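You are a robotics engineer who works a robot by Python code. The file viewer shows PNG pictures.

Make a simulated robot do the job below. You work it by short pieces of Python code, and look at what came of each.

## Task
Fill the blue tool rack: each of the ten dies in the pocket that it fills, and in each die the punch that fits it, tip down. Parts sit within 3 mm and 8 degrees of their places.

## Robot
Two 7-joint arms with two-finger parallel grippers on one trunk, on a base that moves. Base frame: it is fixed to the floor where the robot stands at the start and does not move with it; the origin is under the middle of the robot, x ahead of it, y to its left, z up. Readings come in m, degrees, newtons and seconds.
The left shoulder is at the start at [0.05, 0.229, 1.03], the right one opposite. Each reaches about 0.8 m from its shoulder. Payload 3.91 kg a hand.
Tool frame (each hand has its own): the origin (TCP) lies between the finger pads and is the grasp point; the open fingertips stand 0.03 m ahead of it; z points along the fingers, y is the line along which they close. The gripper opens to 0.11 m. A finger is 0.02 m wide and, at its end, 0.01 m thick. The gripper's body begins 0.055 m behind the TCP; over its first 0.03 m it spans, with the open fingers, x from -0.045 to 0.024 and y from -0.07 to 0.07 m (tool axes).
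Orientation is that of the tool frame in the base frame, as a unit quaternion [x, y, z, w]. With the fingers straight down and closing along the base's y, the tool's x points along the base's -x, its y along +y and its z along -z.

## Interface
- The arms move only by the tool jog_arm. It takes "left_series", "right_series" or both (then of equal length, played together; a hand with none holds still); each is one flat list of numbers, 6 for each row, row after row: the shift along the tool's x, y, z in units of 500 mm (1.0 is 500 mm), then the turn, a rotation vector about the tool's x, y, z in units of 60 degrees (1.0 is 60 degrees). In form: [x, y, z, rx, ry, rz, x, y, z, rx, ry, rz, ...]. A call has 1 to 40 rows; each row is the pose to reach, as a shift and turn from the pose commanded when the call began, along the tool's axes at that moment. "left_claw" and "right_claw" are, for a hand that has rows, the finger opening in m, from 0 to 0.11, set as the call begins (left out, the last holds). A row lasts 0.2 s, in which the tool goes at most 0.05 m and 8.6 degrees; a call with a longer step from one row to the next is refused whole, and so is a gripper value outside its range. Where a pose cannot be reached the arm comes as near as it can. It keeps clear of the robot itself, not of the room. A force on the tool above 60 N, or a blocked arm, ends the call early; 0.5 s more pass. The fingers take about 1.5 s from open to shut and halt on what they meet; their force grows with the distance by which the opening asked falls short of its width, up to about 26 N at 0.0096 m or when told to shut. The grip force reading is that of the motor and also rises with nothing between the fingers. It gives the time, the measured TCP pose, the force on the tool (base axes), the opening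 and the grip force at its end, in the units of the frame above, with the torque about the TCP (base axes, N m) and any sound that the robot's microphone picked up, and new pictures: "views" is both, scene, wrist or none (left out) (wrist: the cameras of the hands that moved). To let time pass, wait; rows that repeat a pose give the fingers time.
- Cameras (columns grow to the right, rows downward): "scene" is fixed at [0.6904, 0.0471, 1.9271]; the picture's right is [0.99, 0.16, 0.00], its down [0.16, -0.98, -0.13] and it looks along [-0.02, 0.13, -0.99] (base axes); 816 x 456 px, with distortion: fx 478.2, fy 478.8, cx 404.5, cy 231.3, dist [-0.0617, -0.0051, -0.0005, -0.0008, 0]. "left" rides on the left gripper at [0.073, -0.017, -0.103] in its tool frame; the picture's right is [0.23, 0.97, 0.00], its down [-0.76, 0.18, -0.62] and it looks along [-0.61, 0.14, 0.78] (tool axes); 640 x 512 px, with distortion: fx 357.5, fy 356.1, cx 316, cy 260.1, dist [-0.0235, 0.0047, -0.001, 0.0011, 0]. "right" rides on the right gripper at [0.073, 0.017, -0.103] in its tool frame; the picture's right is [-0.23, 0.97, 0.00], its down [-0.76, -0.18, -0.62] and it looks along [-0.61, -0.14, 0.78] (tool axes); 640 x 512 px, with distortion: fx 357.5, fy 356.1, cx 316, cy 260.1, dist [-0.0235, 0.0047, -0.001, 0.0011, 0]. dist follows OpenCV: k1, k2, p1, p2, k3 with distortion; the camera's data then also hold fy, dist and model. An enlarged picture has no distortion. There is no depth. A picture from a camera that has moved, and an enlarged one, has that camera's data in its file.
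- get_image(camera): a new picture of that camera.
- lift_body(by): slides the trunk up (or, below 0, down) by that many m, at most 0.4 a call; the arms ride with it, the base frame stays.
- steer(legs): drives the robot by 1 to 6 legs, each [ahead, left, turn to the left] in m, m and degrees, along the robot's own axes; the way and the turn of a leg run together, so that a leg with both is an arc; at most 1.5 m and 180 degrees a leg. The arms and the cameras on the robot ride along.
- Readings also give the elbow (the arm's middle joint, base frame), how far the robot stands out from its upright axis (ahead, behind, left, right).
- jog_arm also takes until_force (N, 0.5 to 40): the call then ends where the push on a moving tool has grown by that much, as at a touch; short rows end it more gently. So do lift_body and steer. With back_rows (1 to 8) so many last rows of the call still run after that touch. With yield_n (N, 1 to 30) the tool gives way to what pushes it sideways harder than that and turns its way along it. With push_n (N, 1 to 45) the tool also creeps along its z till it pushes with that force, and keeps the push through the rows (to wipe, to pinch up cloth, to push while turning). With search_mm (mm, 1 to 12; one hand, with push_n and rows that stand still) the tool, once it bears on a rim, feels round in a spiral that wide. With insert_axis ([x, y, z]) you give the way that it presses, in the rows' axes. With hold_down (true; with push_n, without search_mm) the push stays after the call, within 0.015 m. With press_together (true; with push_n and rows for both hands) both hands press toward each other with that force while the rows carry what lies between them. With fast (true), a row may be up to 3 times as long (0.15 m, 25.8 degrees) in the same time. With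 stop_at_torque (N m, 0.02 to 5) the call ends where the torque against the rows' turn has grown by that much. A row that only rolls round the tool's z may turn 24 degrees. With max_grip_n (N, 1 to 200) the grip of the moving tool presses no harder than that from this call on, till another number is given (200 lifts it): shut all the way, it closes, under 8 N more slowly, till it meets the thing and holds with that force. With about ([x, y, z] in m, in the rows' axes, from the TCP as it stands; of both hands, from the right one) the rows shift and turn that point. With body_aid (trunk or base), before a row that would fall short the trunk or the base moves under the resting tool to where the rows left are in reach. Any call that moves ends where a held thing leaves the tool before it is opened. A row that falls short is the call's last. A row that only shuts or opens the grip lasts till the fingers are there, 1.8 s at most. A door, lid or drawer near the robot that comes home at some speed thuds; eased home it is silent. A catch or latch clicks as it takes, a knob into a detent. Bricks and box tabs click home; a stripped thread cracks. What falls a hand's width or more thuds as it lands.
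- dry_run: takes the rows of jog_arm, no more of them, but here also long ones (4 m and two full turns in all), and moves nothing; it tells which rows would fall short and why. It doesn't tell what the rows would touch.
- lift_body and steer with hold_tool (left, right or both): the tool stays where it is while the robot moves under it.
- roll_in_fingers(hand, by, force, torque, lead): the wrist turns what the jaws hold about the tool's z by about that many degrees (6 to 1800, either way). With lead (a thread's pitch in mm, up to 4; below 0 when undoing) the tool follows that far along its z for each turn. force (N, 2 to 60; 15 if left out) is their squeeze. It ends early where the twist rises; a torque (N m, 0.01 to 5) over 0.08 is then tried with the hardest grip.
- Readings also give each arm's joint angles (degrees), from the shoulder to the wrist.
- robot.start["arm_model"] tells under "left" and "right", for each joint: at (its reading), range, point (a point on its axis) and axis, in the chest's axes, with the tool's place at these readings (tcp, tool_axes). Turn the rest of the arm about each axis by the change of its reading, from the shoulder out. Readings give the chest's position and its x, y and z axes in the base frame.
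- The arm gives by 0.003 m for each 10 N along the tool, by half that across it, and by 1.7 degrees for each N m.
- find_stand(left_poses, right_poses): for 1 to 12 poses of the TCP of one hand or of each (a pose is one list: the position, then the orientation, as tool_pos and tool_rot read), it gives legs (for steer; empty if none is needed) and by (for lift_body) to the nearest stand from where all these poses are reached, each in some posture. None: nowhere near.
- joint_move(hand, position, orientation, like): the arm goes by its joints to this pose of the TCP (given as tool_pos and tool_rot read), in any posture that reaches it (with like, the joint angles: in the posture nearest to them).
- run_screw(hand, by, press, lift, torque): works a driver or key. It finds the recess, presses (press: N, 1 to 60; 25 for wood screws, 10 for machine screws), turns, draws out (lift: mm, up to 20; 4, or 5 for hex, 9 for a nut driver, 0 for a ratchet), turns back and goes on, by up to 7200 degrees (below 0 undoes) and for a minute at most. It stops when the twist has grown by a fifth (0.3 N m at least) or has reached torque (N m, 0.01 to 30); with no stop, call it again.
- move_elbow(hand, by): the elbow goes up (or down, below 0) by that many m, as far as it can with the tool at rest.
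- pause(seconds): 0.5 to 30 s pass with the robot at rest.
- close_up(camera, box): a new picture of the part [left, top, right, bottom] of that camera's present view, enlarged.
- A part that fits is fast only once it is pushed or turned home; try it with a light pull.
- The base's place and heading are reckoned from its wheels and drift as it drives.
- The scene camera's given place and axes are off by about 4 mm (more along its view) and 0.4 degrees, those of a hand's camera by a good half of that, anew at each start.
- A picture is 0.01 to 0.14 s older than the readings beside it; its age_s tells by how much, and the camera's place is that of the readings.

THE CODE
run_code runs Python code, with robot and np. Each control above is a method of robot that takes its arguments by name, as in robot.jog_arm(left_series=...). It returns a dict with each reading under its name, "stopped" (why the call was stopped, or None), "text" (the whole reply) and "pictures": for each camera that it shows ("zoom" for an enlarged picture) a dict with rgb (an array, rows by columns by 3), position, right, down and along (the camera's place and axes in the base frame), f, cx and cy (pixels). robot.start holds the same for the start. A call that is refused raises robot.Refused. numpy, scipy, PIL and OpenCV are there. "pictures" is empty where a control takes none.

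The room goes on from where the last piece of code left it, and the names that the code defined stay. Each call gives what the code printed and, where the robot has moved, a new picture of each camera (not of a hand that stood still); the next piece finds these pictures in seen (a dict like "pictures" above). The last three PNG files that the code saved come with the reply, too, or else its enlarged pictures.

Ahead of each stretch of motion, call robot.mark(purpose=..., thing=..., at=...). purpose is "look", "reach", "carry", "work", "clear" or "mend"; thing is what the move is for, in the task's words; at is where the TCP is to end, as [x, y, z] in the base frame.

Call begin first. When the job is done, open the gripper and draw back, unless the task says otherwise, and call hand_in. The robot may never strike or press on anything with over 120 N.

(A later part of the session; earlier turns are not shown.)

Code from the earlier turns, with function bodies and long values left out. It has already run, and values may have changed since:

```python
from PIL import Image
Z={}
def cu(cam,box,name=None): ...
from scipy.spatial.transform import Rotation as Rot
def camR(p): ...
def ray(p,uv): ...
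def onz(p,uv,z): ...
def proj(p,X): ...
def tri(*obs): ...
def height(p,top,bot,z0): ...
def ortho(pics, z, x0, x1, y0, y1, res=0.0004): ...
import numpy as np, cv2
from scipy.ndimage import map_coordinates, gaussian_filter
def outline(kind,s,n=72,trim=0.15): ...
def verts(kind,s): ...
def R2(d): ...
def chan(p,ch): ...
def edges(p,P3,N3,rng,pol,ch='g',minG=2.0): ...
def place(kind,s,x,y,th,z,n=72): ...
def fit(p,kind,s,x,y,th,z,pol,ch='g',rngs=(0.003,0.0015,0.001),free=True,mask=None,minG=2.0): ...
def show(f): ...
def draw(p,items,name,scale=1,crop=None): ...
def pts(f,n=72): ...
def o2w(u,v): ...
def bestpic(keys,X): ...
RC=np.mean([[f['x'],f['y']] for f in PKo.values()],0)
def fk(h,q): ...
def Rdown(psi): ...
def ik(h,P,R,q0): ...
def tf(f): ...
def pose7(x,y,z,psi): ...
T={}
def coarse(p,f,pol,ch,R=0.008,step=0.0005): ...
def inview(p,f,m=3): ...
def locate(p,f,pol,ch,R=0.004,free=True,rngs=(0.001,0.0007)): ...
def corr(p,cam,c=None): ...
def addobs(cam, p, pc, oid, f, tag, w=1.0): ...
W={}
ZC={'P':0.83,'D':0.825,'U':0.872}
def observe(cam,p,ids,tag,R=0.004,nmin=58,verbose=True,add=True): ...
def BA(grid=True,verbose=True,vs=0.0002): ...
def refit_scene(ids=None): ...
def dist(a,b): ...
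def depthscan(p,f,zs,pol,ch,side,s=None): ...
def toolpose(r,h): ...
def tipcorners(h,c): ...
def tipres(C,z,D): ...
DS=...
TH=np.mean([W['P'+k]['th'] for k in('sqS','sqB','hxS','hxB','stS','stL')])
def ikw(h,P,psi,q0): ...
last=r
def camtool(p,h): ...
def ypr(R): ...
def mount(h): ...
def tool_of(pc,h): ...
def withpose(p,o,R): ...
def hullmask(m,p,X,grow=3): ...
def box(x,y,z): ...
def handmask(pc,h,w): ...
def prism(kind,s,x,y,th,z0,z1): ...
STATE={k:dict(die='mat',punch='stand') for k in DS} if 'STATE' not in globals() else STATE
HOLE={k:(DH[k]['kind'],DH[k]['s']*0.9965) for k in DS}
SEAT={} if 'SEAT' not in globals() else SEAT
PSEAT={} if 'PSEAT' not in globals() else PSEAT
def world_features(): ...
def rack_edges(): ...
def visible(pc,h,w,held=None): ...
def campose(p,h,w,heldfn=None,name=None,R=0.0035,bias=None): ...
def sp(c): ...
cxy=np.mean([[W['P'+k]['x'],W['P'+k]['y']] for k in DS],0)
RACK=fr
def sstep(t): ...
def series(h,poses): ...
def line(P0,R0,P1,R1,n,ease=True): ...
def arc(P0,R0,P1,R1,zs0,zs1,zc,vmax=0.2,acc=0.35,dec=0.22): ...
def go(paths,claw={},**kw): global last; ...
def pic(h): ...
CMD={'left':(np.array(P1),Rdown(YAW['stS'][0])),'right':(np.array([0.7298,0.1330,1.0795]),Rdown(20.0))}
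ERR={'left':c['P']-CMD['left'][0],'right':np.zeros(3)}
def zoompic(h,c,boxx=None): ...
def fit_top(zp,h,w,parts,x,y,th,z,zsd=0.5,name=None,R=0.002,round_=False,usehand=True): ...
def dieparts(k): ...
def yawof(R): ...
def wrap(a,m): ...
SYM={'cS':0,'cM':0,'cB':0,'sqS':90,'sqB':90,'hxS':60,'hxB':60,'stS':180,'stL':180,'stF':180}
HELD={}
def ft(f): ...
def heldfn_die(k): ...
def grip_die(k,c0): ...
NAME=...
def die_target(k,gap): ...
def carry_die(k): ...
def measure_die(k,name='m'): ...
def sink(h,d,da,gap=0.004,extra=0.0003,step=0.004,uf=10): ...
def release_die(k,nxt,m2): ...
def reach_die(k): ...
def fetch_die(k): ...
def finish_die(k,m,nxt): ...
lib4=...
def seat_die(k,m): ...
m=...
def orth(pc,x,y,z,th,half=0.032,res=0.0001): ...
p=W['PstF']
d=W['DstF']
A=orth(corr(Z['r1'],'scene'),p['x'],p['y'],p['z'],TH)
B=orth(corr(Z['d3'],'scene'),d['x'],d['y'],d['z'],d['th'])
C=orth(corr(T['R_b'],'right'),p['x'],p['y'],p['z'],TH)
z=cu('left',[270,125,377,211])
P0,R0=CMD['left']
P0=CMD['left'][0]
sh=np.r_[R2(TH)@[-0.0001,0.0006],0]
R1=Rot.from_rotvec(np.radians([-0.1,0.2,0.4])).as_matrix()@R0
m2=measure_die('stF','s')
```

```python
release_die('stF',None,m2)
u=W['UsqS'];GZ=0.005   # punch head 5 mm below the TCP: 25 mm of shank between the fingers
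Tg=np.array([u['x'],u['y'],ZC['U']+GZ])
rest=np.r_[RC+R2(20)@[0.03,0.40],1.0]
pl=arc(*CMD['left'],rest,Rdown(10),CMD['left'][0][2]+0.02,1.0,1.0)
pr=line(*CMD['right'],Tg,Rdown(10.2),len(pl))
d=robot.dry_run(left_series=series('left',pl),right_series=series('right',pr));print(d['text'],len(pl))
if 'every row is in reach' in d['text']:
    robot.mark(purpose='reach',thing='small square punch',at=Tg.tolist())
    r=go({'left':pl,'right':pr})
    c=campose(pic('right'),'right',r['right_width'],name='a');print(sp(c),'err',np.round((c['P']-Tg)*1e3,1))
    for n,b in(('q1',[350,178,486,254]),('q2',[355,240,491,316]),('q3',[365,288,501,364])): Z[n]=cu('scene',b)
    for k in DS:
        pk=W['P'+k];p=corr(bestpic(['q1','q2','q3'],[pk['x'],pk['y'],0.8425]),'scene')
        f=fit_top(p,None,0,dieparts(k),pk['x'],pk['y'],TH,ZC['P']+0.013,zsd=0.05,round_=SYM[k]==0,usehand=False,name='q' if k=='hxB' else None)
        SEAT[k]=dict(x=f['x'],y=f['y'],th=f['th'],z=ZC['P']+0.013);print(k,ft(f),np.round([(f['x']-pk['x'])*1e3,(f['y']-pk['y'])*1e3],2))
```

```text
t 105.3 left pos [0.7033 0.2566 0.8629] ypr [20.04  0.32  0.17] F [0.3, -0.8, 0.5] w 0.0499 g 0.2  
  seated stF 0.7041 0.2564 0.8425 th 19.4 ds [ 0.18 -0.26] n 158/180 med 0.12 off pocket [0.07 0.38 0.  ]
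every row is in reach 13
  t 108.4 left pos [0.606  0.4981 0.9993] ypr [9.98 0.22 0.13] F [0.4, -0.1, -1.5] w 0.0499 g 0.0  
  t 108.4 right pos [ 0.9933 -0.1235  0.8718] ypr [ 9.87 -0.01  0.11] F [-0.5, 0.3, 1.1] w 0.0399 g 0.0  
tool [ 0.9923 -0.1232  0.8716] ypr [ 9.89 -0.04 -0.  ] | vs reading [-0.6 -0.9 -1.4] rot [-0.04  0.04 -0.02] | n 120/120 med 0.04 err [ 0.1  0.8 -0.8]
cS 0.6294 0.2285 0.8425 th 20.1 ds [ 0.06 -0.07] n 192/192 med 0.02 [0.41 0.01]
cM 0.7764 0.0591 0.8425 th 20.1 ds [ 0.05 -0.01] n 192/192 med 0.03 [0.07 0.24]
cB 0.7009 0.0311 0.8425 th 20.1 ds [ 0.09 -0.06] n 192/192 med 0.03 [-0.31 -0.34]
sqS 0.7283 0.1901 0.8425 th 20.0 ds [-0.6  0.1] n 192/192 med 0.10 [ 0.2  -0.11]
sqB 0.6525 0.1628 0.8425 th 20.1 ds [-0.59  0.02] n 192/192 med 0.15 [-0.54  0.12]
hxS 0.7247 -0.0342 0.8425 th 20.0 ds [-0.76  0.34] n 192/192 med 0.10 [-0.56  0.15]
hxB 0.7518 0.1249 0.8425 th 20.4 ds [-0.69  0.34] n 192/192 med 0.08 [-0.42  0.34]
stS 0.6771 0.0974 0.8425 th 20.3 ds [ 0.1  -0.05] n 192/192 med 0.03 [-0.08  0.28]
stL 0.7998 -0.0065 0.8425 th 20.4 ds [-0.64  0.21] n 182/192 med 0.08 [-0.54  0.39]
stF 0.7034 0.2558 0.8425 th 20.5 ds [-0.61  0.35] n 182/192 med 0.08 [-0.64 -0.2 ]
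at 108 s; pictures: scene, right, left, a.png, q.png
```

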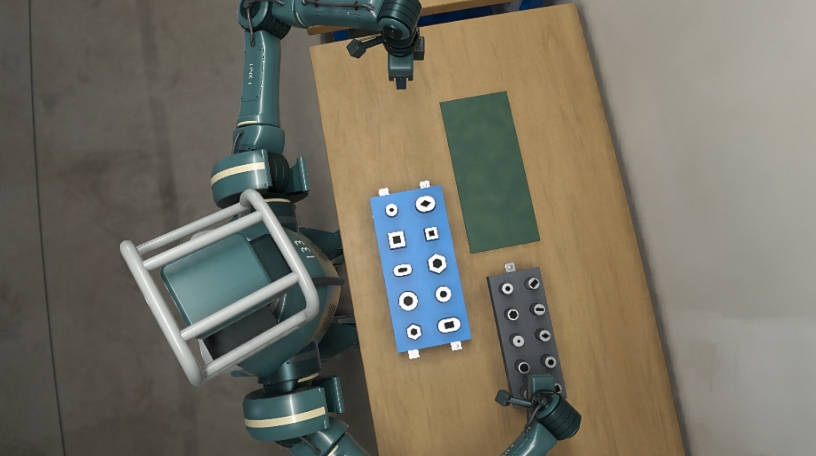

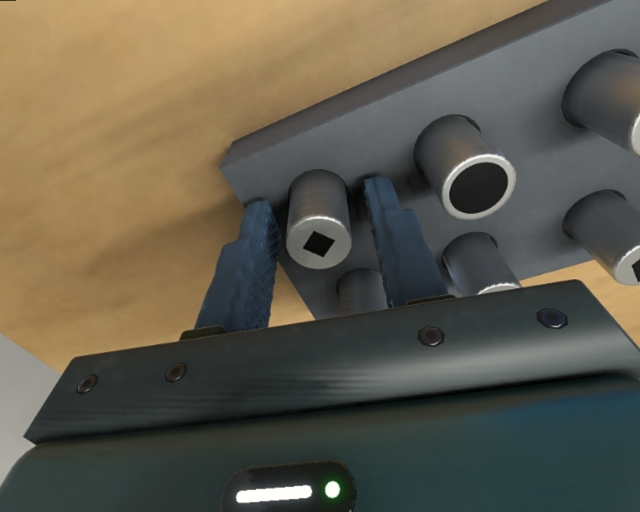

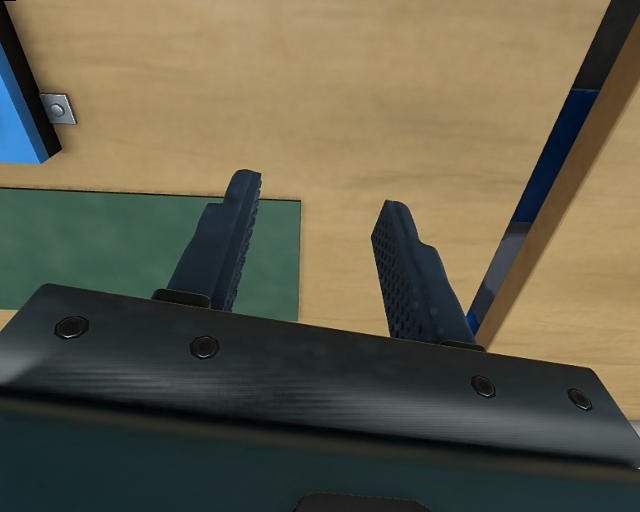

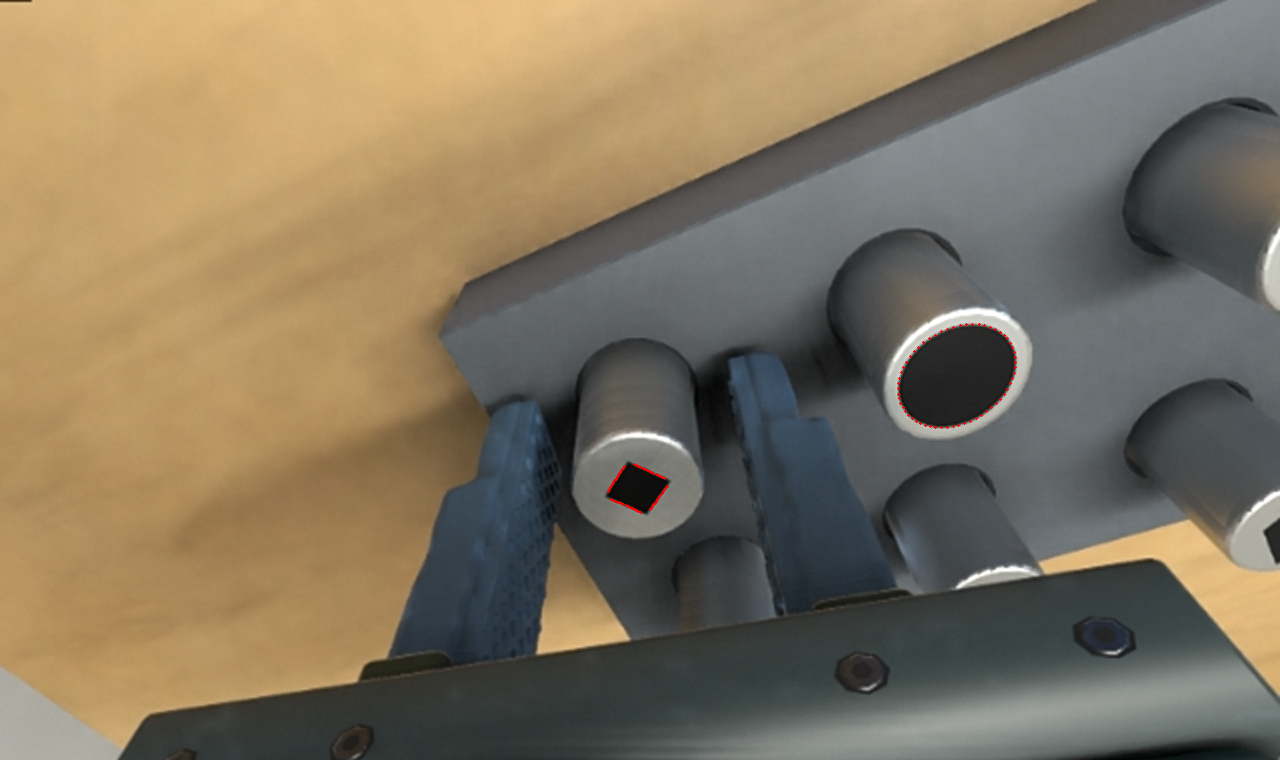

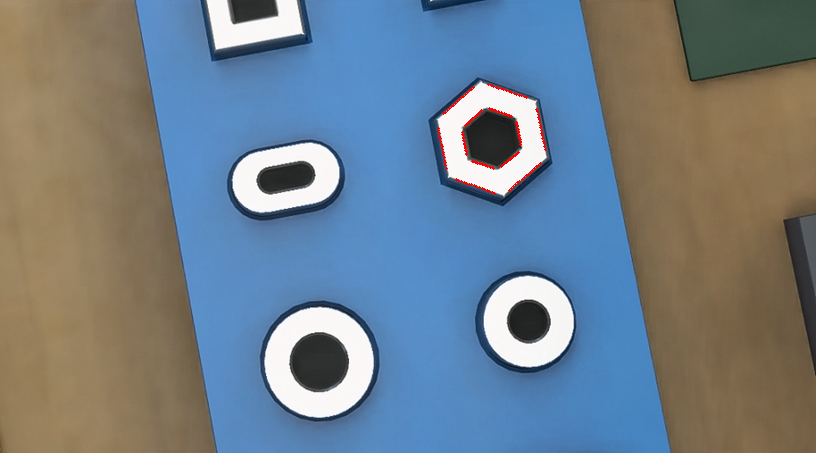

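```python
HB=dict(hxB=(0.21,0.51),stL=(-0.03,0.37),sqS=(0.56,0.08),hxS=(0.07,0.37),sqB=(-0.28,0.47),stF=(0.07,0.38))
for k,v in HB.items():
    pk=W['P'+k];o=(np.array([SEAT[k]['x']-pk['x'],SEAT[k]['y']-pk['y']])*1e3+v)/2
    SEAT[k].update(x=pk['x']+o[0]/1e3,y=pk['y']+o[1]/1e3,th=(SEAT[k]['th']+TH)/2);print(k,np.round(o,2))
# rack outline from the sharper pictures
P,N=place('rect',RACK['s'],RACK['x'],RACK['y'],RACK['th'],ZC['P'],240);E=np.full(240,np.nan)
for n in('r1','r2','r3'):
    pc=corr(Z[n],'scene');uv,ok,st=edges(pc,P,N,0.0015,-1,'b');E[ok]=((onz(pc,uv,ZC['P'])-P)*N).sum(1)[ok]
e4=np.nanmedian(E.reshape(4,60),1);print('rack sides',e4*1e3)   # +v, -u, -v, +u
RACK=dict(RACK,s=RACK['s']+[e4[1]+e4[3],e4[0]+e4[2]]);dxy=R2(TH)@[(e4[3]-e4[1])/2,(e4[0]-e4[2])/2];RACK['x']+=dxy[0];RACK['y']+=dxy[1];print(show(RACK),cxy)
lib4=lib4.replace("    items.append((None,*place('rect',MAT","    if h=='left': items.append((None,*place('rect',MAT")
lib4=lib4.replace("np.array(DS[k][1])-0.001,d['x'],d['y'],d['th'],d['z'],-1,'r',0.6))","np.array(DS[k][1])-0.001,d['x'],d['y'],d['th'],d['z'],-1,'r',1.0 if k in('cS','cM','cB','stS') else 0.45))")
lib4=lib4.replace("*HOLE[k],d['x'],d['y'],d['th'],d['z'],1,'r',0.6))","*HOLE[k],d['x'],d['y'],d['th'],d['z'],1,'r',1.0 if k in('cS','cM','cB','stS') else 0.45))")
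exec(lib4)
lib10=r'''
def punchparts(k): u=W['U'+k];return [(u['kind'],u['s'],1,'g',1.0)]
def heldfn_punch(P,R):
    X=P+R@HELD['off'];return [prism('circ',[.024],X[0],X[1],0,X[2]-SHANK,X[2]),prism('circ',[.020],X[0],X[1],0,X[2]-PL,X[2])]
PBOX=[215,130,425,298]
def grip_punch(k,c0):
    h='right';r=go({h:[CMD[h]]},claw={h:0.0});w=r[h+'_width'];u=W['U'+k]
    STATE[k]['punch']='hand'
    off=c0['R'].T@(np.array([u['x'],u['y'],u['z']])-c0['P']);pre=off.copy();off[1]=0
    X=c0['P']+c0['R']@off;zp=zoompic(h,c0,PBOX)
    f=fit_top(zp,h,w,punchparts(k),X[0],X[1],u['th'],X[2],zsd=0.1,name='g',round_=SYM[k]==0)
    ax=c0['R'].T@[0,0,-1.];ax[1]=0
    HELD.clear();HELD.update(off=c0['R'].T@(np.array([f['x'],f['y'],f['z']])-c0['P']),dth=f['th']-yawof(c0['R']),w=w,ax=ax)
    print('  before',np.round(pre*1e3,2),'in grip',np.round(HELD['off']*1e3,2),'dth %.1f'%HELD['dth'],ft(f))
    return abs(w-0.024)<0.004
def punch_target(k,gap):
    s=SEAT[k];psi=yawof(CMD['right'][1]) if SYM[k] else 10.
    if SYM[k]: psi+=wrap(s['th']-(psi+HELD['dth']),SYM[k])
    R=Rdown(psi);return np.array([s['x'],s['y'],s['z']+gap])-R@(HELD['off']+HELD['ax']*PL),R
def carry_punch(k,zc=0.982,gap=0.003):
    h='right';P,R=punch_target(k,gap)
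    robot.mark(purpose='carry',thing=NAME[k]+' punch',at=punch_target(k,-(PL-SHANK))[0].tolist())
    r=go({h:arc(*CMD[h],P-ERR[h],R,CMD[h][0][2]+0.048,P[2]+0.015,zc)})
    return r['stopped'] is None
def measure_punch(k,name='m'):
    h='right';w=last[h+'_width'];p=pic(h);c=campose(p,h,w,heldfn_punch,name=name and name+'0');print('  '+sp(c))
    X=c['P']+c['R']@HELD['off'];zp=zoompic(h,c,[215,110,425,278])
    f=fit_top(zp,h,w,punchparts(k),X[0],X[1],yawof(c['R'])+HELD['dth'],X[2],zsd=0.1,name=name,round_=SYM[k]==0)
    X=np.array([f['x'],f['y'],f['z']]);off=c['R'].T@(X-c['P']);s=SEAT[k]
    B=X+c['R']@HELD['ax']*PL
    d=np.array([s['x'],s['y'],s['z']])-B;da=wrap(s['th']-f['th'],SYM[k]) if SYM[k] else 0.
    print('  punch',ft(f),'| slip',np.round((off-HELD['off'])*1e3,2),'| tip to die top',np.round(d*1e3,2),'turn %.1f'%da,'| true-cmd',np.round((c['P']-CMD[h][0])*1e3,1))
    return dict(c=c,f=f,d=d,da=da,slip=off-HELD['off'],zp=zp,X=X)
'''
exec(lib10)
PL=0.068;SHANK=0.045
ERR['right']=np.array([0.0,0.0005,-0.0005])
if grip_punch('sqS',c) and carry_punch('sqS'): m=measure_punch('sqS')
```

```text
hxB [-0.11  0.42]
stL [-0.29  0.38]
sqS [ 0.38 -0.02]
hxS [-0.24  0.26]
sqB [-0.41  0.3 ]
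stF [-0.29  0.09]
rack sides [-0.3704 -0.2211  0.1131  0.1377]
0.7146 0.1108 th 20.1 s [169.01 359.35] n 59 med 0.05 [0.7147 0.1108]
  t 109.1 right pos [ 0.9934 -0.1236  0.8719] ypr [ 9.87 -0.01  0.11] F [0.8, -0.1, 0.3] w 0.0245 g 26.0  
  before [ 0.19 -0.77  4.23] in grip [ 0.29 -0.25  4.23] dth 48.4 0.9921 -0.1235 0.8674 th 58.3 ds [0.01] n 96/96 med 0.01
  t 112.8 right pos [0.7298 0.1907 0.9177] ypr [-28.35   0.06   0.22] F [0.0, 0.0, -2.1] w 0.0245 g 25.7  
  tool [0.7298 0.191  0.9188] ypr [-28.38   0.12   0.26] | vs reading [-0.3  0.9  0.2] rot [-0.02 -0.05  0.06] | n 561/808 med 0.17
  punch 0.7295 0.1909 0.9145 th 19.9 ds [0.02] n 96/96 med 0.00 | slip [-0.06 -0.03 -0.  ] | tip to die top [-1.16 -0.93 -4.06] turn 0.1 | true-cmd [1.  1.2 0.6]
at 113 s; pictures: scene, right, g.png, m0.png, m.png
```

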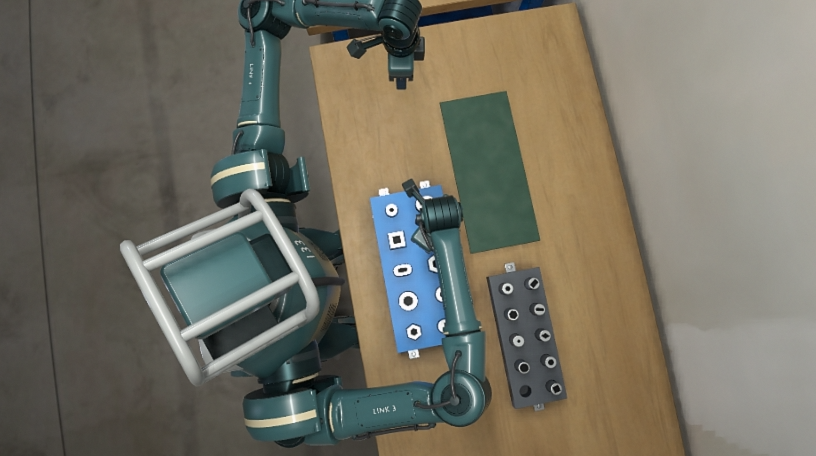

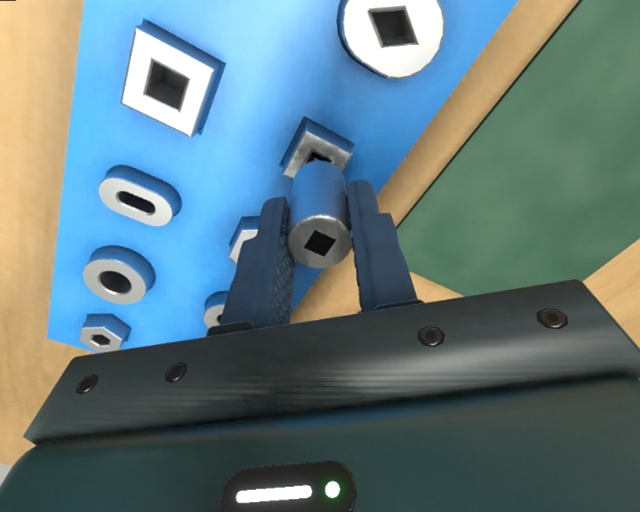

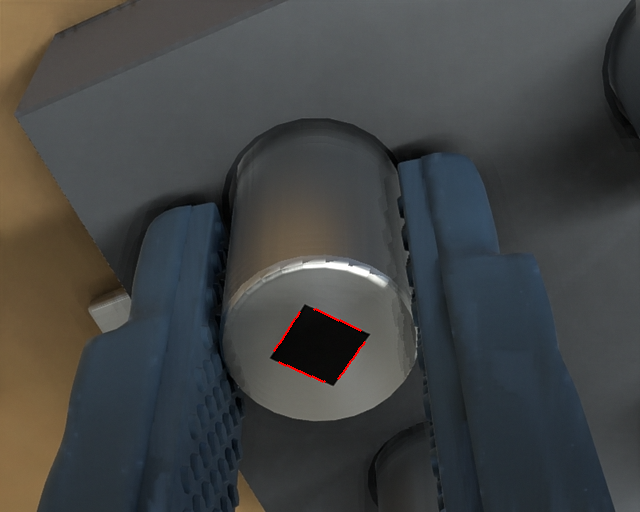

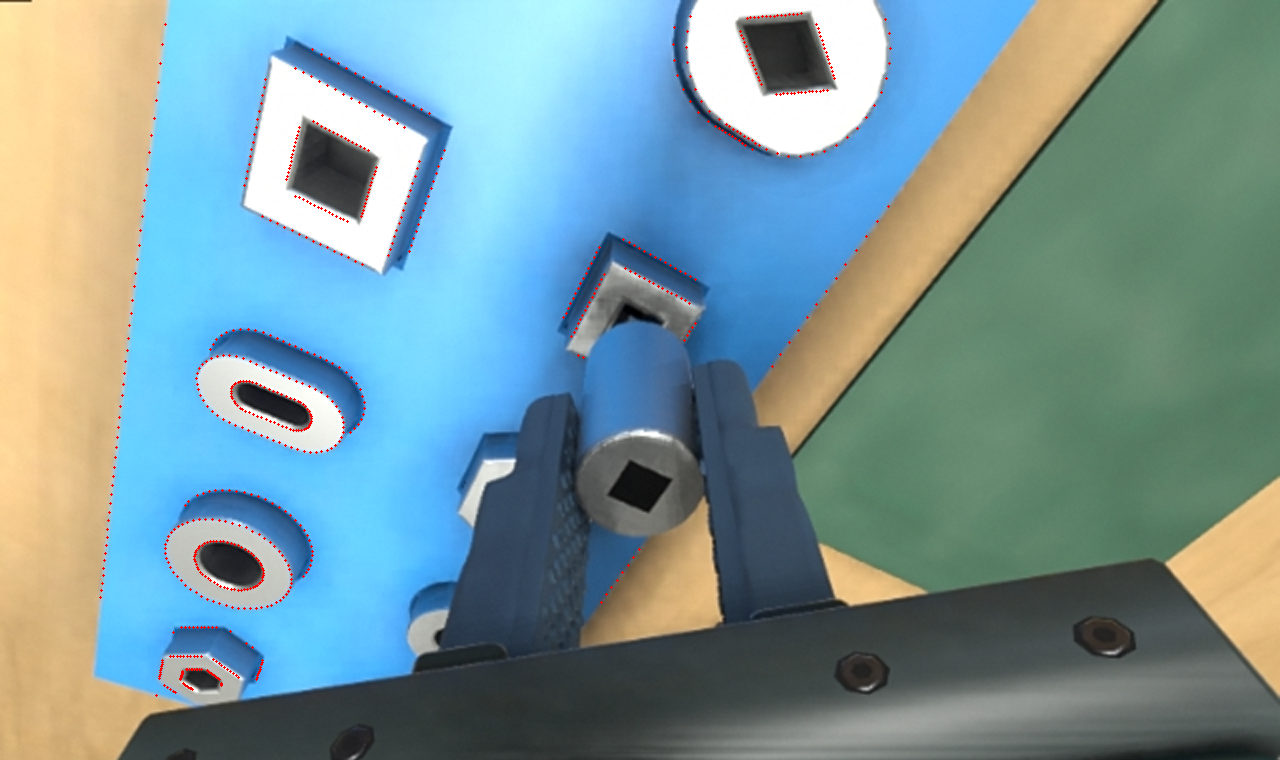

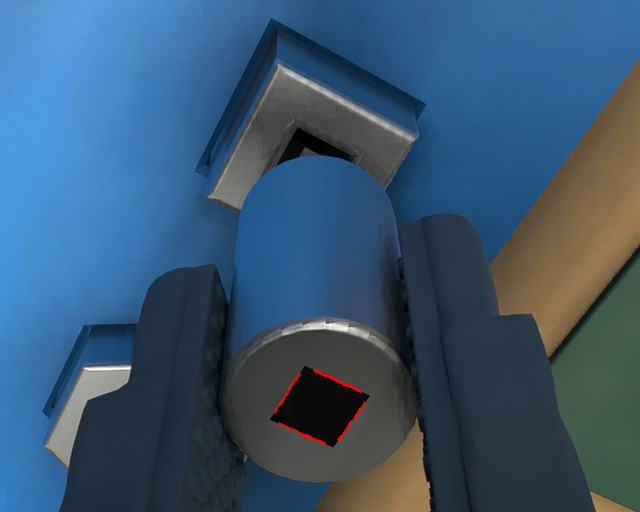

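```python
c=m['c'];X=m['X'];ax=c['R']@HELD['ax']
zz=zoompic('right',c,[268,112,375,198])
def ring(kind,s,L,th): 
    Q=X+ax*L;return place(kind,s,Q[0],Q[1],th,Q[2],96)
Ls=np.arange(0.036,0.056,0.0005);g=chan(zz,'b');o=[]
for L in Ls:
    P,N=ring('circ',[.024],L,0);v=zz['position']-P;v[:,2]=0;v/=np.linalg.norm(v,axis=1,keepdims=True);k=(v*N).sum(1)>0.85
    o.append((map_coordinates(g,proj(zz,P[k]-N[k]*0.0002)[:,::-1].T,order=1)-map_coordinates(g,proj(zz,P[k]+N[k]*0.0002)[:,::-1].T,order=1)).mean())
print(Ls[np.argmax(o)],np.round(o))
s=SEAT['sqS']
V=verts('sq',[.009])@R2(m['f']['th']).T
for L in(0.060,0.062,0.064,0.066,0.068):
    Q=X+ax*L;print(L,np.round(proj(zz,np.c_[V+Q[:2],np.full(4,Q[2])]),1).tolist())
zg=dict(zz,rgb=(255*(zz['rgb']/255.)**0.6).astype(np.uint8))
draw(zg,[(ring('circ',[.024],Ls[np.argmax(o)],0)[0],(255,0,0)),(place('sq',[.028],s['x'],s['y'],s['th'],s['z']-0.0008)[0],(255,255,0)),(place(*HOLE['sqS'],s['x'],s['y'],s['th'],s['z'])[0],(0,255,0))],'tip',2)
Z['h']=cu('scene',[480,345,616,421],'hole')
```

```text
0.04900000000000001 [  0.   0.   0.   0.   0.   0.   0.   0.   0.   0.   0.   0.   1.   1.   0.   0.   0.   0.   0.   0.   1.   0.   0.   0.   1.  22. 101.  97.  20.
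   5.   7.   6.   3.  -5. -10. -11. -11.  -8.  -6.  -8.  -9.]
0.06 [[376.9, 353.8], [284.0, 305.4], [233.9, 392.9], [325.0, 438.8]]
0.062 [[376.2, 343.9], [284.1, 295.8], [234.4, 382.8], [324.8, 428.4]]
0.064 [[375.4, 334.2], [284.2, 286.4], [234.9, 372.9], [324.5, 418.3]]
0.066 [[374.8, 324.7], [284.3, 277.1], [235.4, 363.2], [324.3, 408.3]]
0.068 [[374.1, 315.3], [284.4, 268.0], [235.9, 353.6], [324.0, 398.5]]
at 113 s; pictures: tip.png, hole.png
```

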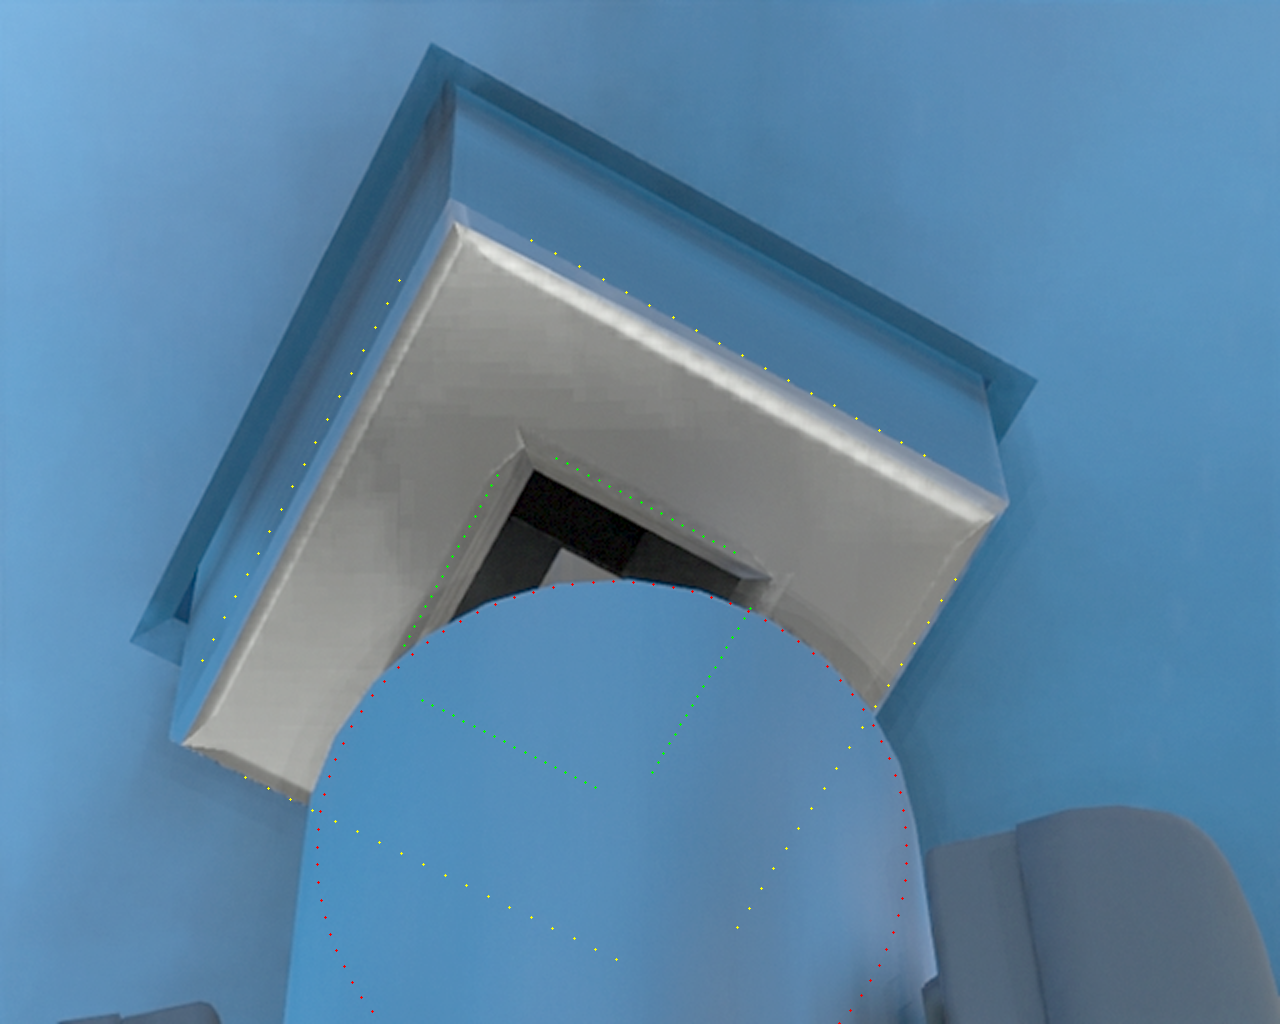

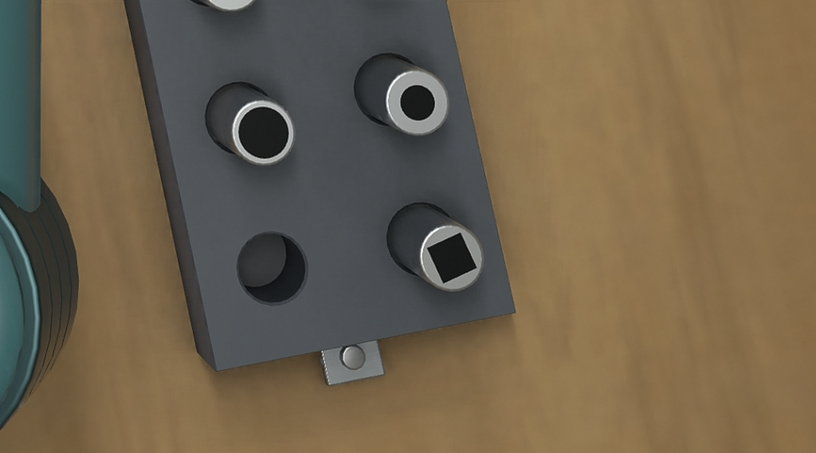

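```python
pc=corr(Z['h'],'scene');u=W['UsqS']
ft0=locate(pc,dict(kind='circ',s=np.array([.027]),x=u['x'],y=u['y'],th=0,z=ZC['P']),1,'g',R=0.001);print(show(ft0))
dz=np.arange(0.02,0.033,0.0005);o=depthscan(pc,ft0,ZC['P']-dz,-1,'g',1);print(dz[o.argmax()],np.round(o))
for L in(0.066,0.0665):
    tc=onz(zz,(280.2,273.2),X[2]-L)[0];hc=onz(zz,(266.7,234.7),s['z']-0.0015)[0]
    print(L,'tip corner->hole corner',(hc-tc)[:2]*1e3,'diag',R2(TH)@[-1,1])
    print('  tip centre by corner',(tc[:2]-R2(m['f']['th'])@[-.0045,.0045]),'by mark',(X+ax*L)[:2],'hole centre by corner',hc[:2]-R2(TH)@[-.00485,.00485],'map',s['x'],s['y'])
print(m['d'])
```

```text
0.9920 -0.1239 th -0.0 s [26.57] n 69 med 0.10
0.028500000000000008 [-1. -1. -1. -1. -1. -1. -1. -2. -2. -2. -2. -1.  1.  4.  9. 14. 19. 21. 20. 18. 13.  9.  5.  3.  1.  1.]
0.066 tip corner->hole corner [-1.1366 -0.5924] diag [-1.2831  0.5947]
  tip centre by corner [0.7292 0.1911] by mark [0.7297 0.1912] hole centre by corner [0.7285 0.1903] map 0.7285094893355548 0.19023199338988298
0.0665 tip corner->hole corner [-1.2891 -0.4575] diag [-1.2831  0.5947]
  tip centre by corner [0.7293 0.191 ] by mark [0.7297 0.1912] hole centre by corner [0.7285 0.1903] map 0.7285094893355548 0.19023199338988298
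[-0.0012 -0.0009 -0.0041]
at 113 s; pictures: none, as the robot has not moved
```

```python
PL=0.066;SHANK=0.048
exec(lib10.replace("[.024]","[.025]").replace("w-0.024","w-0.025"));lib4=lib4.replace("prism('circ',[.024]","prism('circ',[.025]");exec(lib4)
def sink_punch(k,m,bias=(0,0),uf=14):
    h='right';P0,R0=CMD[h];d=m['d'];R1=Rot.from_euler('z',m['da'],degrees=True).as_matrix()@R0
    gap=-d[2];D=gap+PL-SHANK+0.0003
    zs=[gap*0.35,gap*0.8,gap+0.0015,gap+0.004];n=int(np.ceil((D-0.0015-zs[-1])/0.0045));zs+=list(np.linspace(zs[-1],D-0.0015,n+1)[1:])+[D]
    robot.mark(purpose='carry',thing=NAME[k]+' punch',at=(m['c']['P']+[d[0],d[1],-D]).tolist())
    return go({h:[(P0+[d[0]+bias[0],d[1]+bias[1],-z],R1) for z in zs]},until_force=uf)
m['d']=np.array([-0.0010,-0.00085,m['d'][2]-0.002])
r=sink_punch('sqS',m);m2=measure_punch('sqS','s')
```

```text
t 114.7 right pos [0.73   0.1904 0.8952] ypr [-28.13   0.31   0.28] F [0.9, -1.4, 2.7] w 0.0245 g 26.4  
  tool [0.7287 0.1907 0.8949] ypr [-28.34   0.11   0.24] | vs reading [-0.3 -0.2  0.9] rot [ 0.02  0.04 -0.09] | n 508/697 med 0.16
  punch 0.7284 0.1905 0.8907 th 20.0 ds [0.02] n 96/96 med 0.01 | slip [-0.06 -0.03 -0.  ] | tip to die top [-0.07 -0.57 17.78] turn 0.1 | true-cmd [0.9 1.7 1.1]
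at 115 s; pictures: scene, right, s0.png, s.png
```

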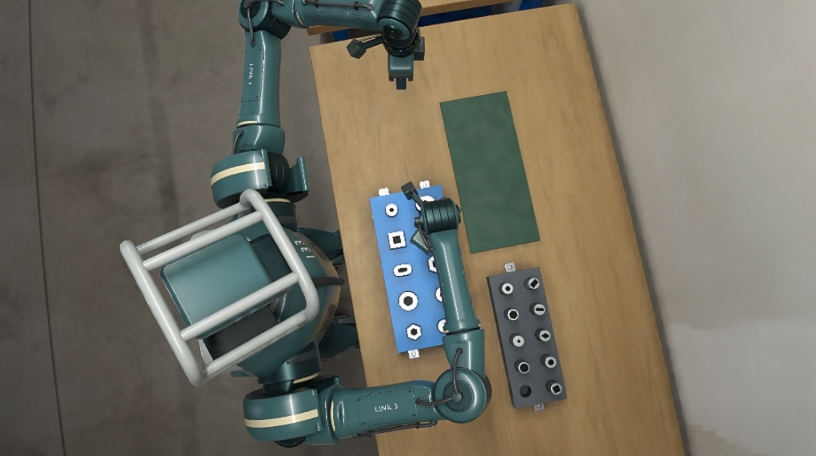

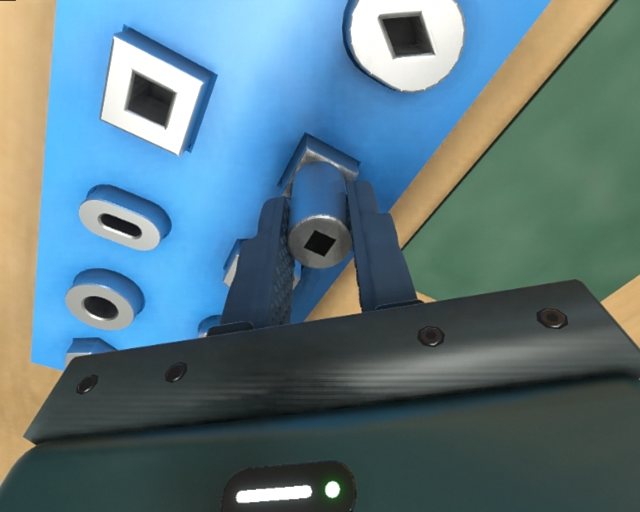

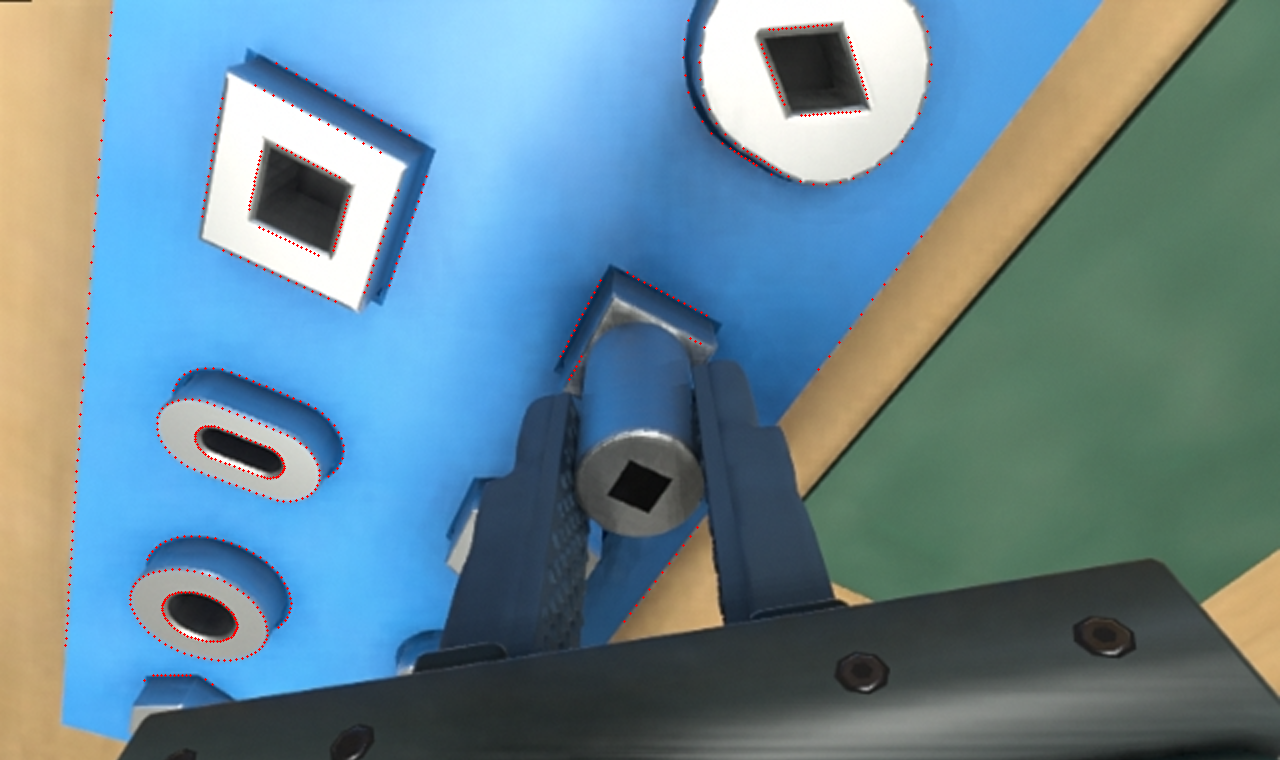

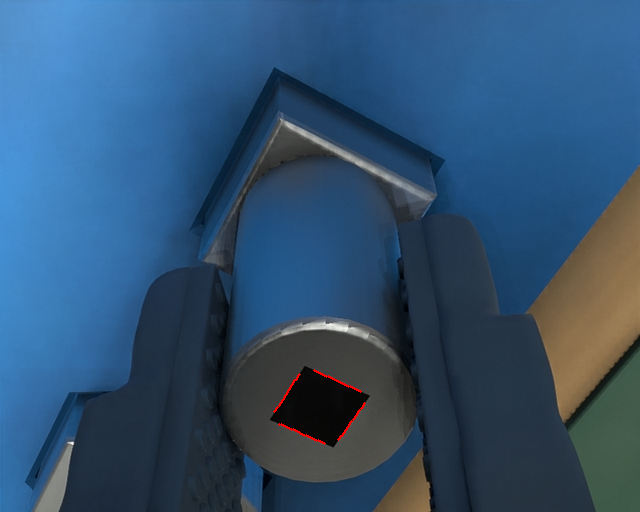

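```python
lib11=r'''
def release_punch(k,m2):
    h='right';robot.mark(purpose='clear',thing=NAME[k]+' punch',at=CMD[h][0].tolist())
    r=go({h:[CMD[h]]},claw={h:0.037});f=m2['f'];c=m2['c']
    zp=zoompic(h,c,PBOX);g=fit_top(zp,h,r[h+'_width'],punchparts(k),f['x'],f['y'],f['th'],f['z'],zsd=0.3,round_=SYM[k]==0)
    s=SEAT[k];PSEAT[k]=dict(x=g['x'],y=g['y'],th=g['th'],z=s['z']+SHANK);STATE[k]['punch']='die'
    print('  seated',k,ft(g),'off die',np.round([(g['x']-s['x'])*1e3,(g['y']-s['y'])*1e3,(g['z']-s['z']-SHANK)*1e3],2),'mean F',r.get('right_mean force'))
    return r[h+'_width']>0.033
def reach_punch(k):
    h='right';u=W['U'+k];Tg=np.array([u['x'],u['y'],ZC['U']+GZ])
    robot.mark(purpose='reach',thing=NAME[k]+' punch',at=Tg.tolist())
    r=go({h:arc(*CMD[h],Tg-ERRU,Rdown(10.),CMD[h][0][2]+0.035,Tg[2]+0.042,0.96)})
    if r['stopped']: return None
    c=campose(pic(h),h,r[h+'_width'],name='a');e=c['P']-Tg;print('  '+sp(c),'err',np.round(e*1e3,1))
    return c if np.abs(e[:2]).max()<0.0025 and abs(e[2])<0.003 and c['n']>30 else None
def fetch_punch(k):
    print('==',k);c=reach_punch(k)
    if c is None or not grip_punch(k,c) or not carry_punch(k,gap=0.004): print('HALT');return None
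    return measure_punch(k)
def finish_punch(k,m):
    if m is None or np.abs(m['d'][:2]).max()>0.003 or abs(m['da'])>3 or np.abs(m['slip']).max()>0.0008 or m['c']['n']<120: print('HALT check');return False
    global m2
    r=sink_punch(k,m,BIAS);m2=measure_punch(k,'s')
    if r['stopped'] or m2['d'][2]<0.0168: print('HALT seat');return False
    return release_punch(k,m2)
'''
exec(lib11)
ERRU=np.array([0.0,0.0006,-0.0005]);ERR['right']=np.array([0.0008,0.0012,0.0005]);BIAS=(0,-0.0002)
if release_punch('sqS',m2): m=fetch_punch('cS')
```

```text
t 115.7 right pos [0.73   0.1904 0.8953] ypr [-28.13   0.19   0.31] F [0.3, 0.1, -0.6] w 0.0376 g 0.0  
  seated sqS 0.7284 0.1907 0.8907 th 20.0 ds [0.01] n 96/96 med 0.01 off die [-0.11  0.52  0.22] mean F [-0.05, 0.0, -0.47]
== cS
  t 118.8 right pos [ 0.9539 -0.0152  0.8721] ypr [9.87 0.09 0.24] F [0.5, -0.4, -0.4] w 0.0376 g 0.0  
  tool [ 0.9529 -0.0151  0.8733] ypr [9.66 0.11 0.2 ] | vs reading [-0.1  0.5  0.9] rot [-0.01 -0.05 -0.04] | n 161/161 med 0.03 err [ 0.5 -0.   0.9]
  t 119.6 right pos [ 0.9531 -0.0153  0.8723] ypr [9.87 0.09 0.24] F [0.3, -0.5, 0.4] w 0.0242 g 26.1  
  before [0.46 0.09 5.89] in grip [ 0.26 -0.49  5.89] dth 5.3 0.9527 -0.0156 0.8674 th 15.0 ds [0.11] n 96/96 med 0.01
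  t 123.4 right pos [0.6307 0.2282 0.9179] ypr [9.87 0.09 0.24] F [0.3, 0.4, -2.5] w 0.0241 g 26.3  
  tool [0.6295 0.2284 0.9174] ypr [9.77 0.24 0.2 ] | vs reading [-0.5 -1.2  1.1] rot [-0.01 -0.11  0.09] | n 515/732 med 0.16
  punch 0.6294 0.2279 0.9115 th 15.1 ds [0.12] n 96/96 med 0.01 | slip [-0.05 -0.02 -0.  ] | tip to die top [-0.1   0.49 -3.07] turn 0.0 | true-cmd [ 0.6  0.5 -0.4]
at 123 s; pictures: scene, right, g.png, m0.png, m.png
```

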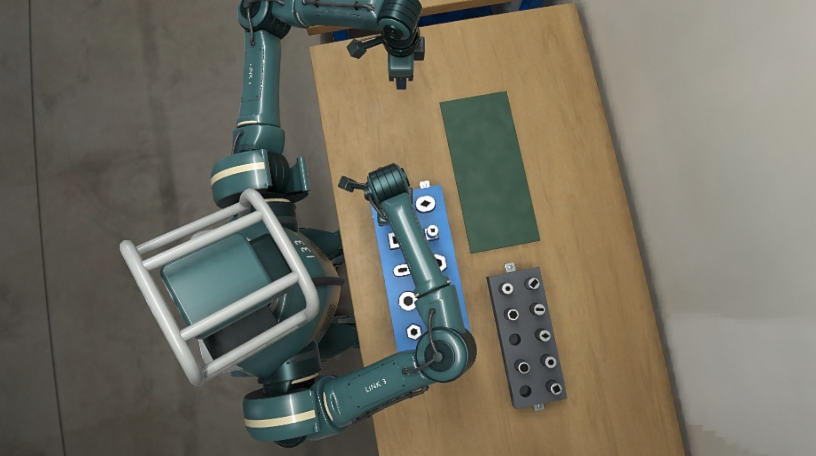

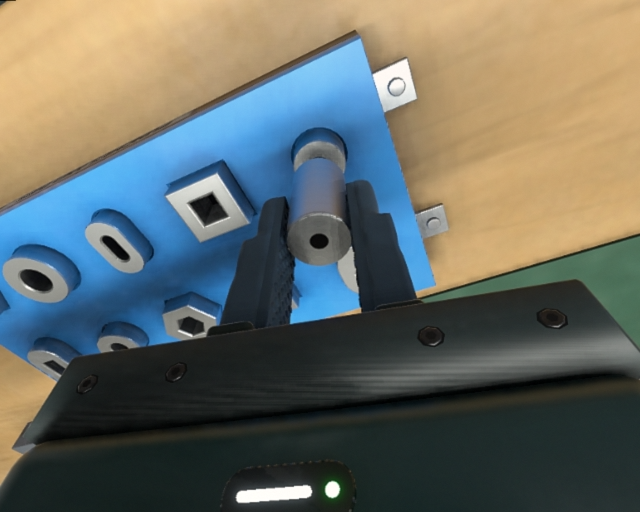

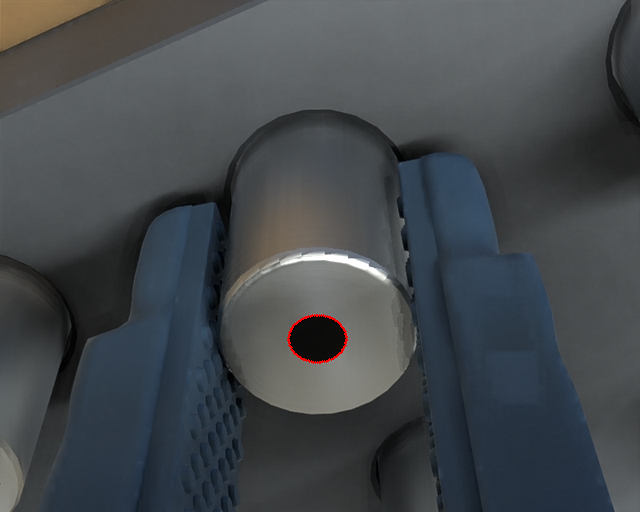

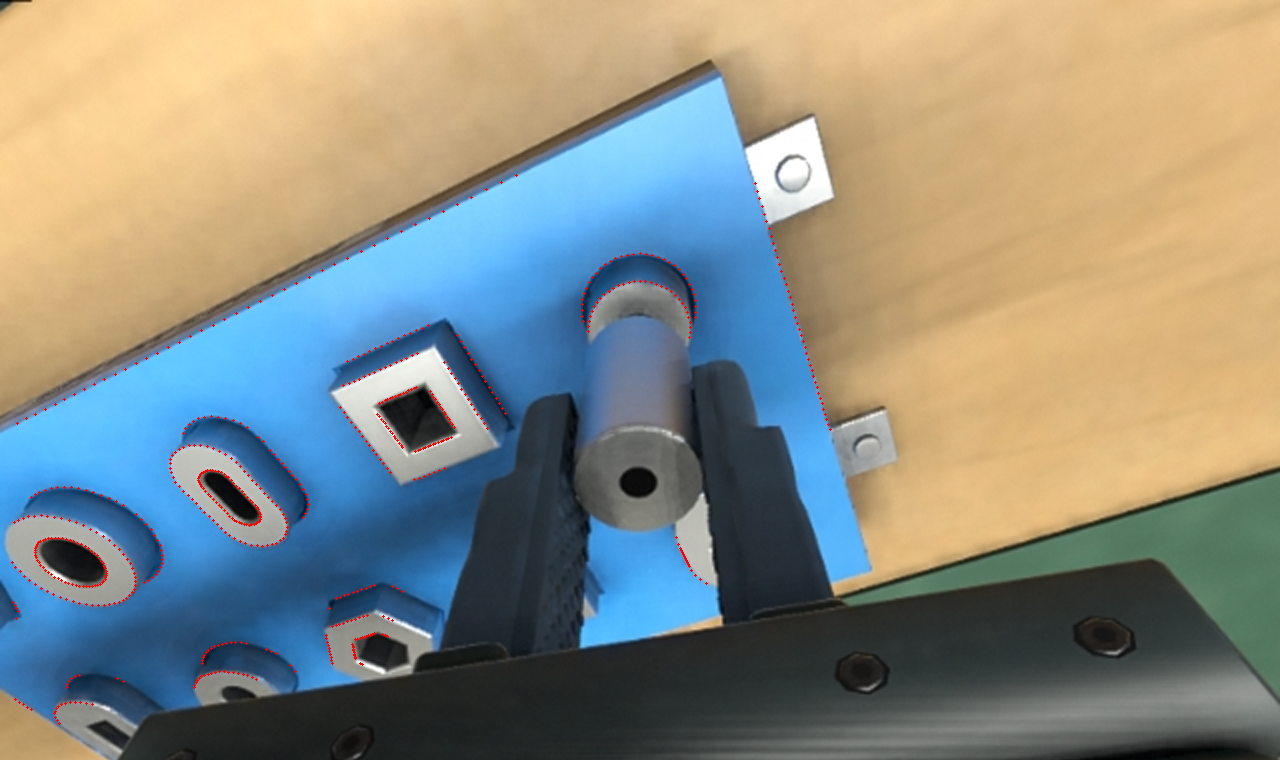

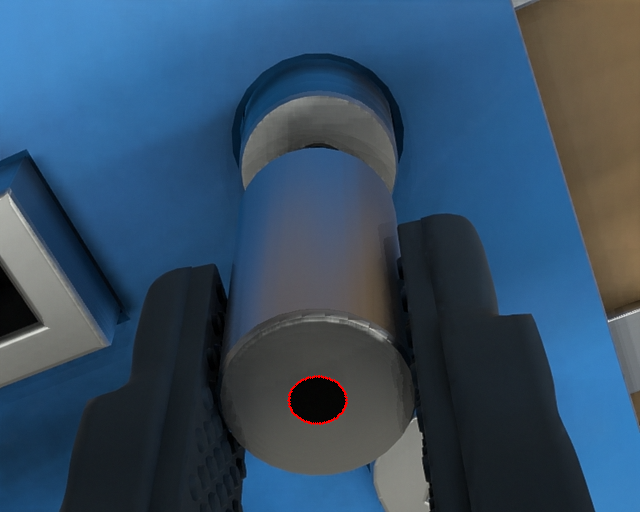

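```python
PN={'stF':'diamond','stL':'rectangular','stS':'slot'}
exec(lib10.replace("[.024]","[.025]").replace("w-0.024","w-0.025").replace("NAME[k]+' punch'","PN.get(k,NAME[k])+' punch'"));exec(lib11.replace("NAME[k]+' punch'","PN.get(k,NAME[k])+' punch'"))
def sink_punch(k,m,bias=(0,0),uf=14):
    h='right';P0,R0=CMD[h];d=m['d'];R1=Rot.from_euler('z',m['da'],degrees=True).as_matrix()@R0
    gap=-d[2];D=gap+PL-SHANK+0.0002
    zs=[gap*0.35,gap*0.8,gap+0.0015,gap+0.004];n=int(np.ceil((D-0.0015-zs[-1])/0.0045));zs+=list(np.linspace(zs[-1],D-0.0015,n+1)[1:])+[D]
    robot.mark(purpose='carry',thing=PN.get(k,NAME[k])+' punch',at=(m['c']['P']+[d[0],d[1],-D]).tolist())
    return go({h:[(P0+[d[0]+bias[0],d[1]+bias[1],-z],R1) for z in zs]},until_force=uf)
ERR['right']=np.array([0.0008,0.0009,0.0001])
if finish_punch('cS',m): m=fetch_punch('stF')
```

```text
t 125.4 right pos [0.6294 0.2295 0.8964] ypr [9.87 0.21 0.25] F [0.2, 0.0, -2.0] w 0.0241 g 26.2  
  tool [0.6293 0.2287 0.8963] ypr [9.72 0.3  0.22] | vs reading [-0.1 -0.6  1.4] rot [ 0.09 -0.05 -0.11] | n 408/556 med 0.14
  punch 0.6292 0.2282 0.8904 th 15.1 ds [0.12] n 96/96 med 0.01 | slip [-0.05 -0.01 -0.  ] | tip to die top [-0.05  0.13 18.02] turn 0.0 | true-cmd [ 0.5  0.5 -0.3]
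  t 126.0 right pos [0.6294 0.2296 0.8963] ypr [9.98 0.09 0.24] F [0.5, -0.7, 0.1] w 0.0371 g 0.1  
  seated cS 0.6285 0.2285 0.8904 th 15.1 ds [0.05] n 96/96 med 0.01 off die [-0.87 -0.08 -0.02] mean F [0.19, 0.24, -0.67]
== stF
  t 130.1 right pos [1.009  0.0057 0.8725] ypr [9.87 0.1  0.12] F [0.3, 0.0, -0.1] w 0.0371 g 0.1  
  tool [1.0091 0.0057 0.8726] ypr [9.73 0.26 0.17] | vs reading [-1.4 -0.1  1.2] rot [-0.07 -0.01 -0.12] | n 285/285 med 0.04 err [0.3 0.2 0.2]
  t 131.0 right pos [1.0089 0.0056 0.8725] ypr [9.98 0.09 0.24] F [-0.3, -0.7, 0.1] w 0.0245 g 26.9  
  before [ 0.33 -0.12  5.17] in grip [-0.26 -0.38  5.17] dth -4.7 1.0094 0.0054 0.8674 th 5.0 ds [0.08] n 96/96 med 0.01
  t 134.8 right pos [0.7041 0.2558 0.9174] ypr [25.07 -0.07  0.34] F [-0.4, 0.5, -2.1] w 0.0243 g 25.8  
  tool [0.7041 0.2562 0.9175] ypr [24.87 -0.25  0.15] | vs reading [ 0.  -1.9 -0. ] rot [-0.1   0.2  -0.03] | n 398/570 med 0.13
  punch 0.7045 0.2560 0.9123 th 20.2 ds [0.05] n 96/96 med 0.01 | slip [-0.02 -0.02 -0.  ] | tip to die top [-0.17  0.12 -3.87] turn 0.1 | true-cmd [ 1.3  0.6 -0. ]
at 135 s; pictures: scene, right, g.png, m0.png, m.png
```

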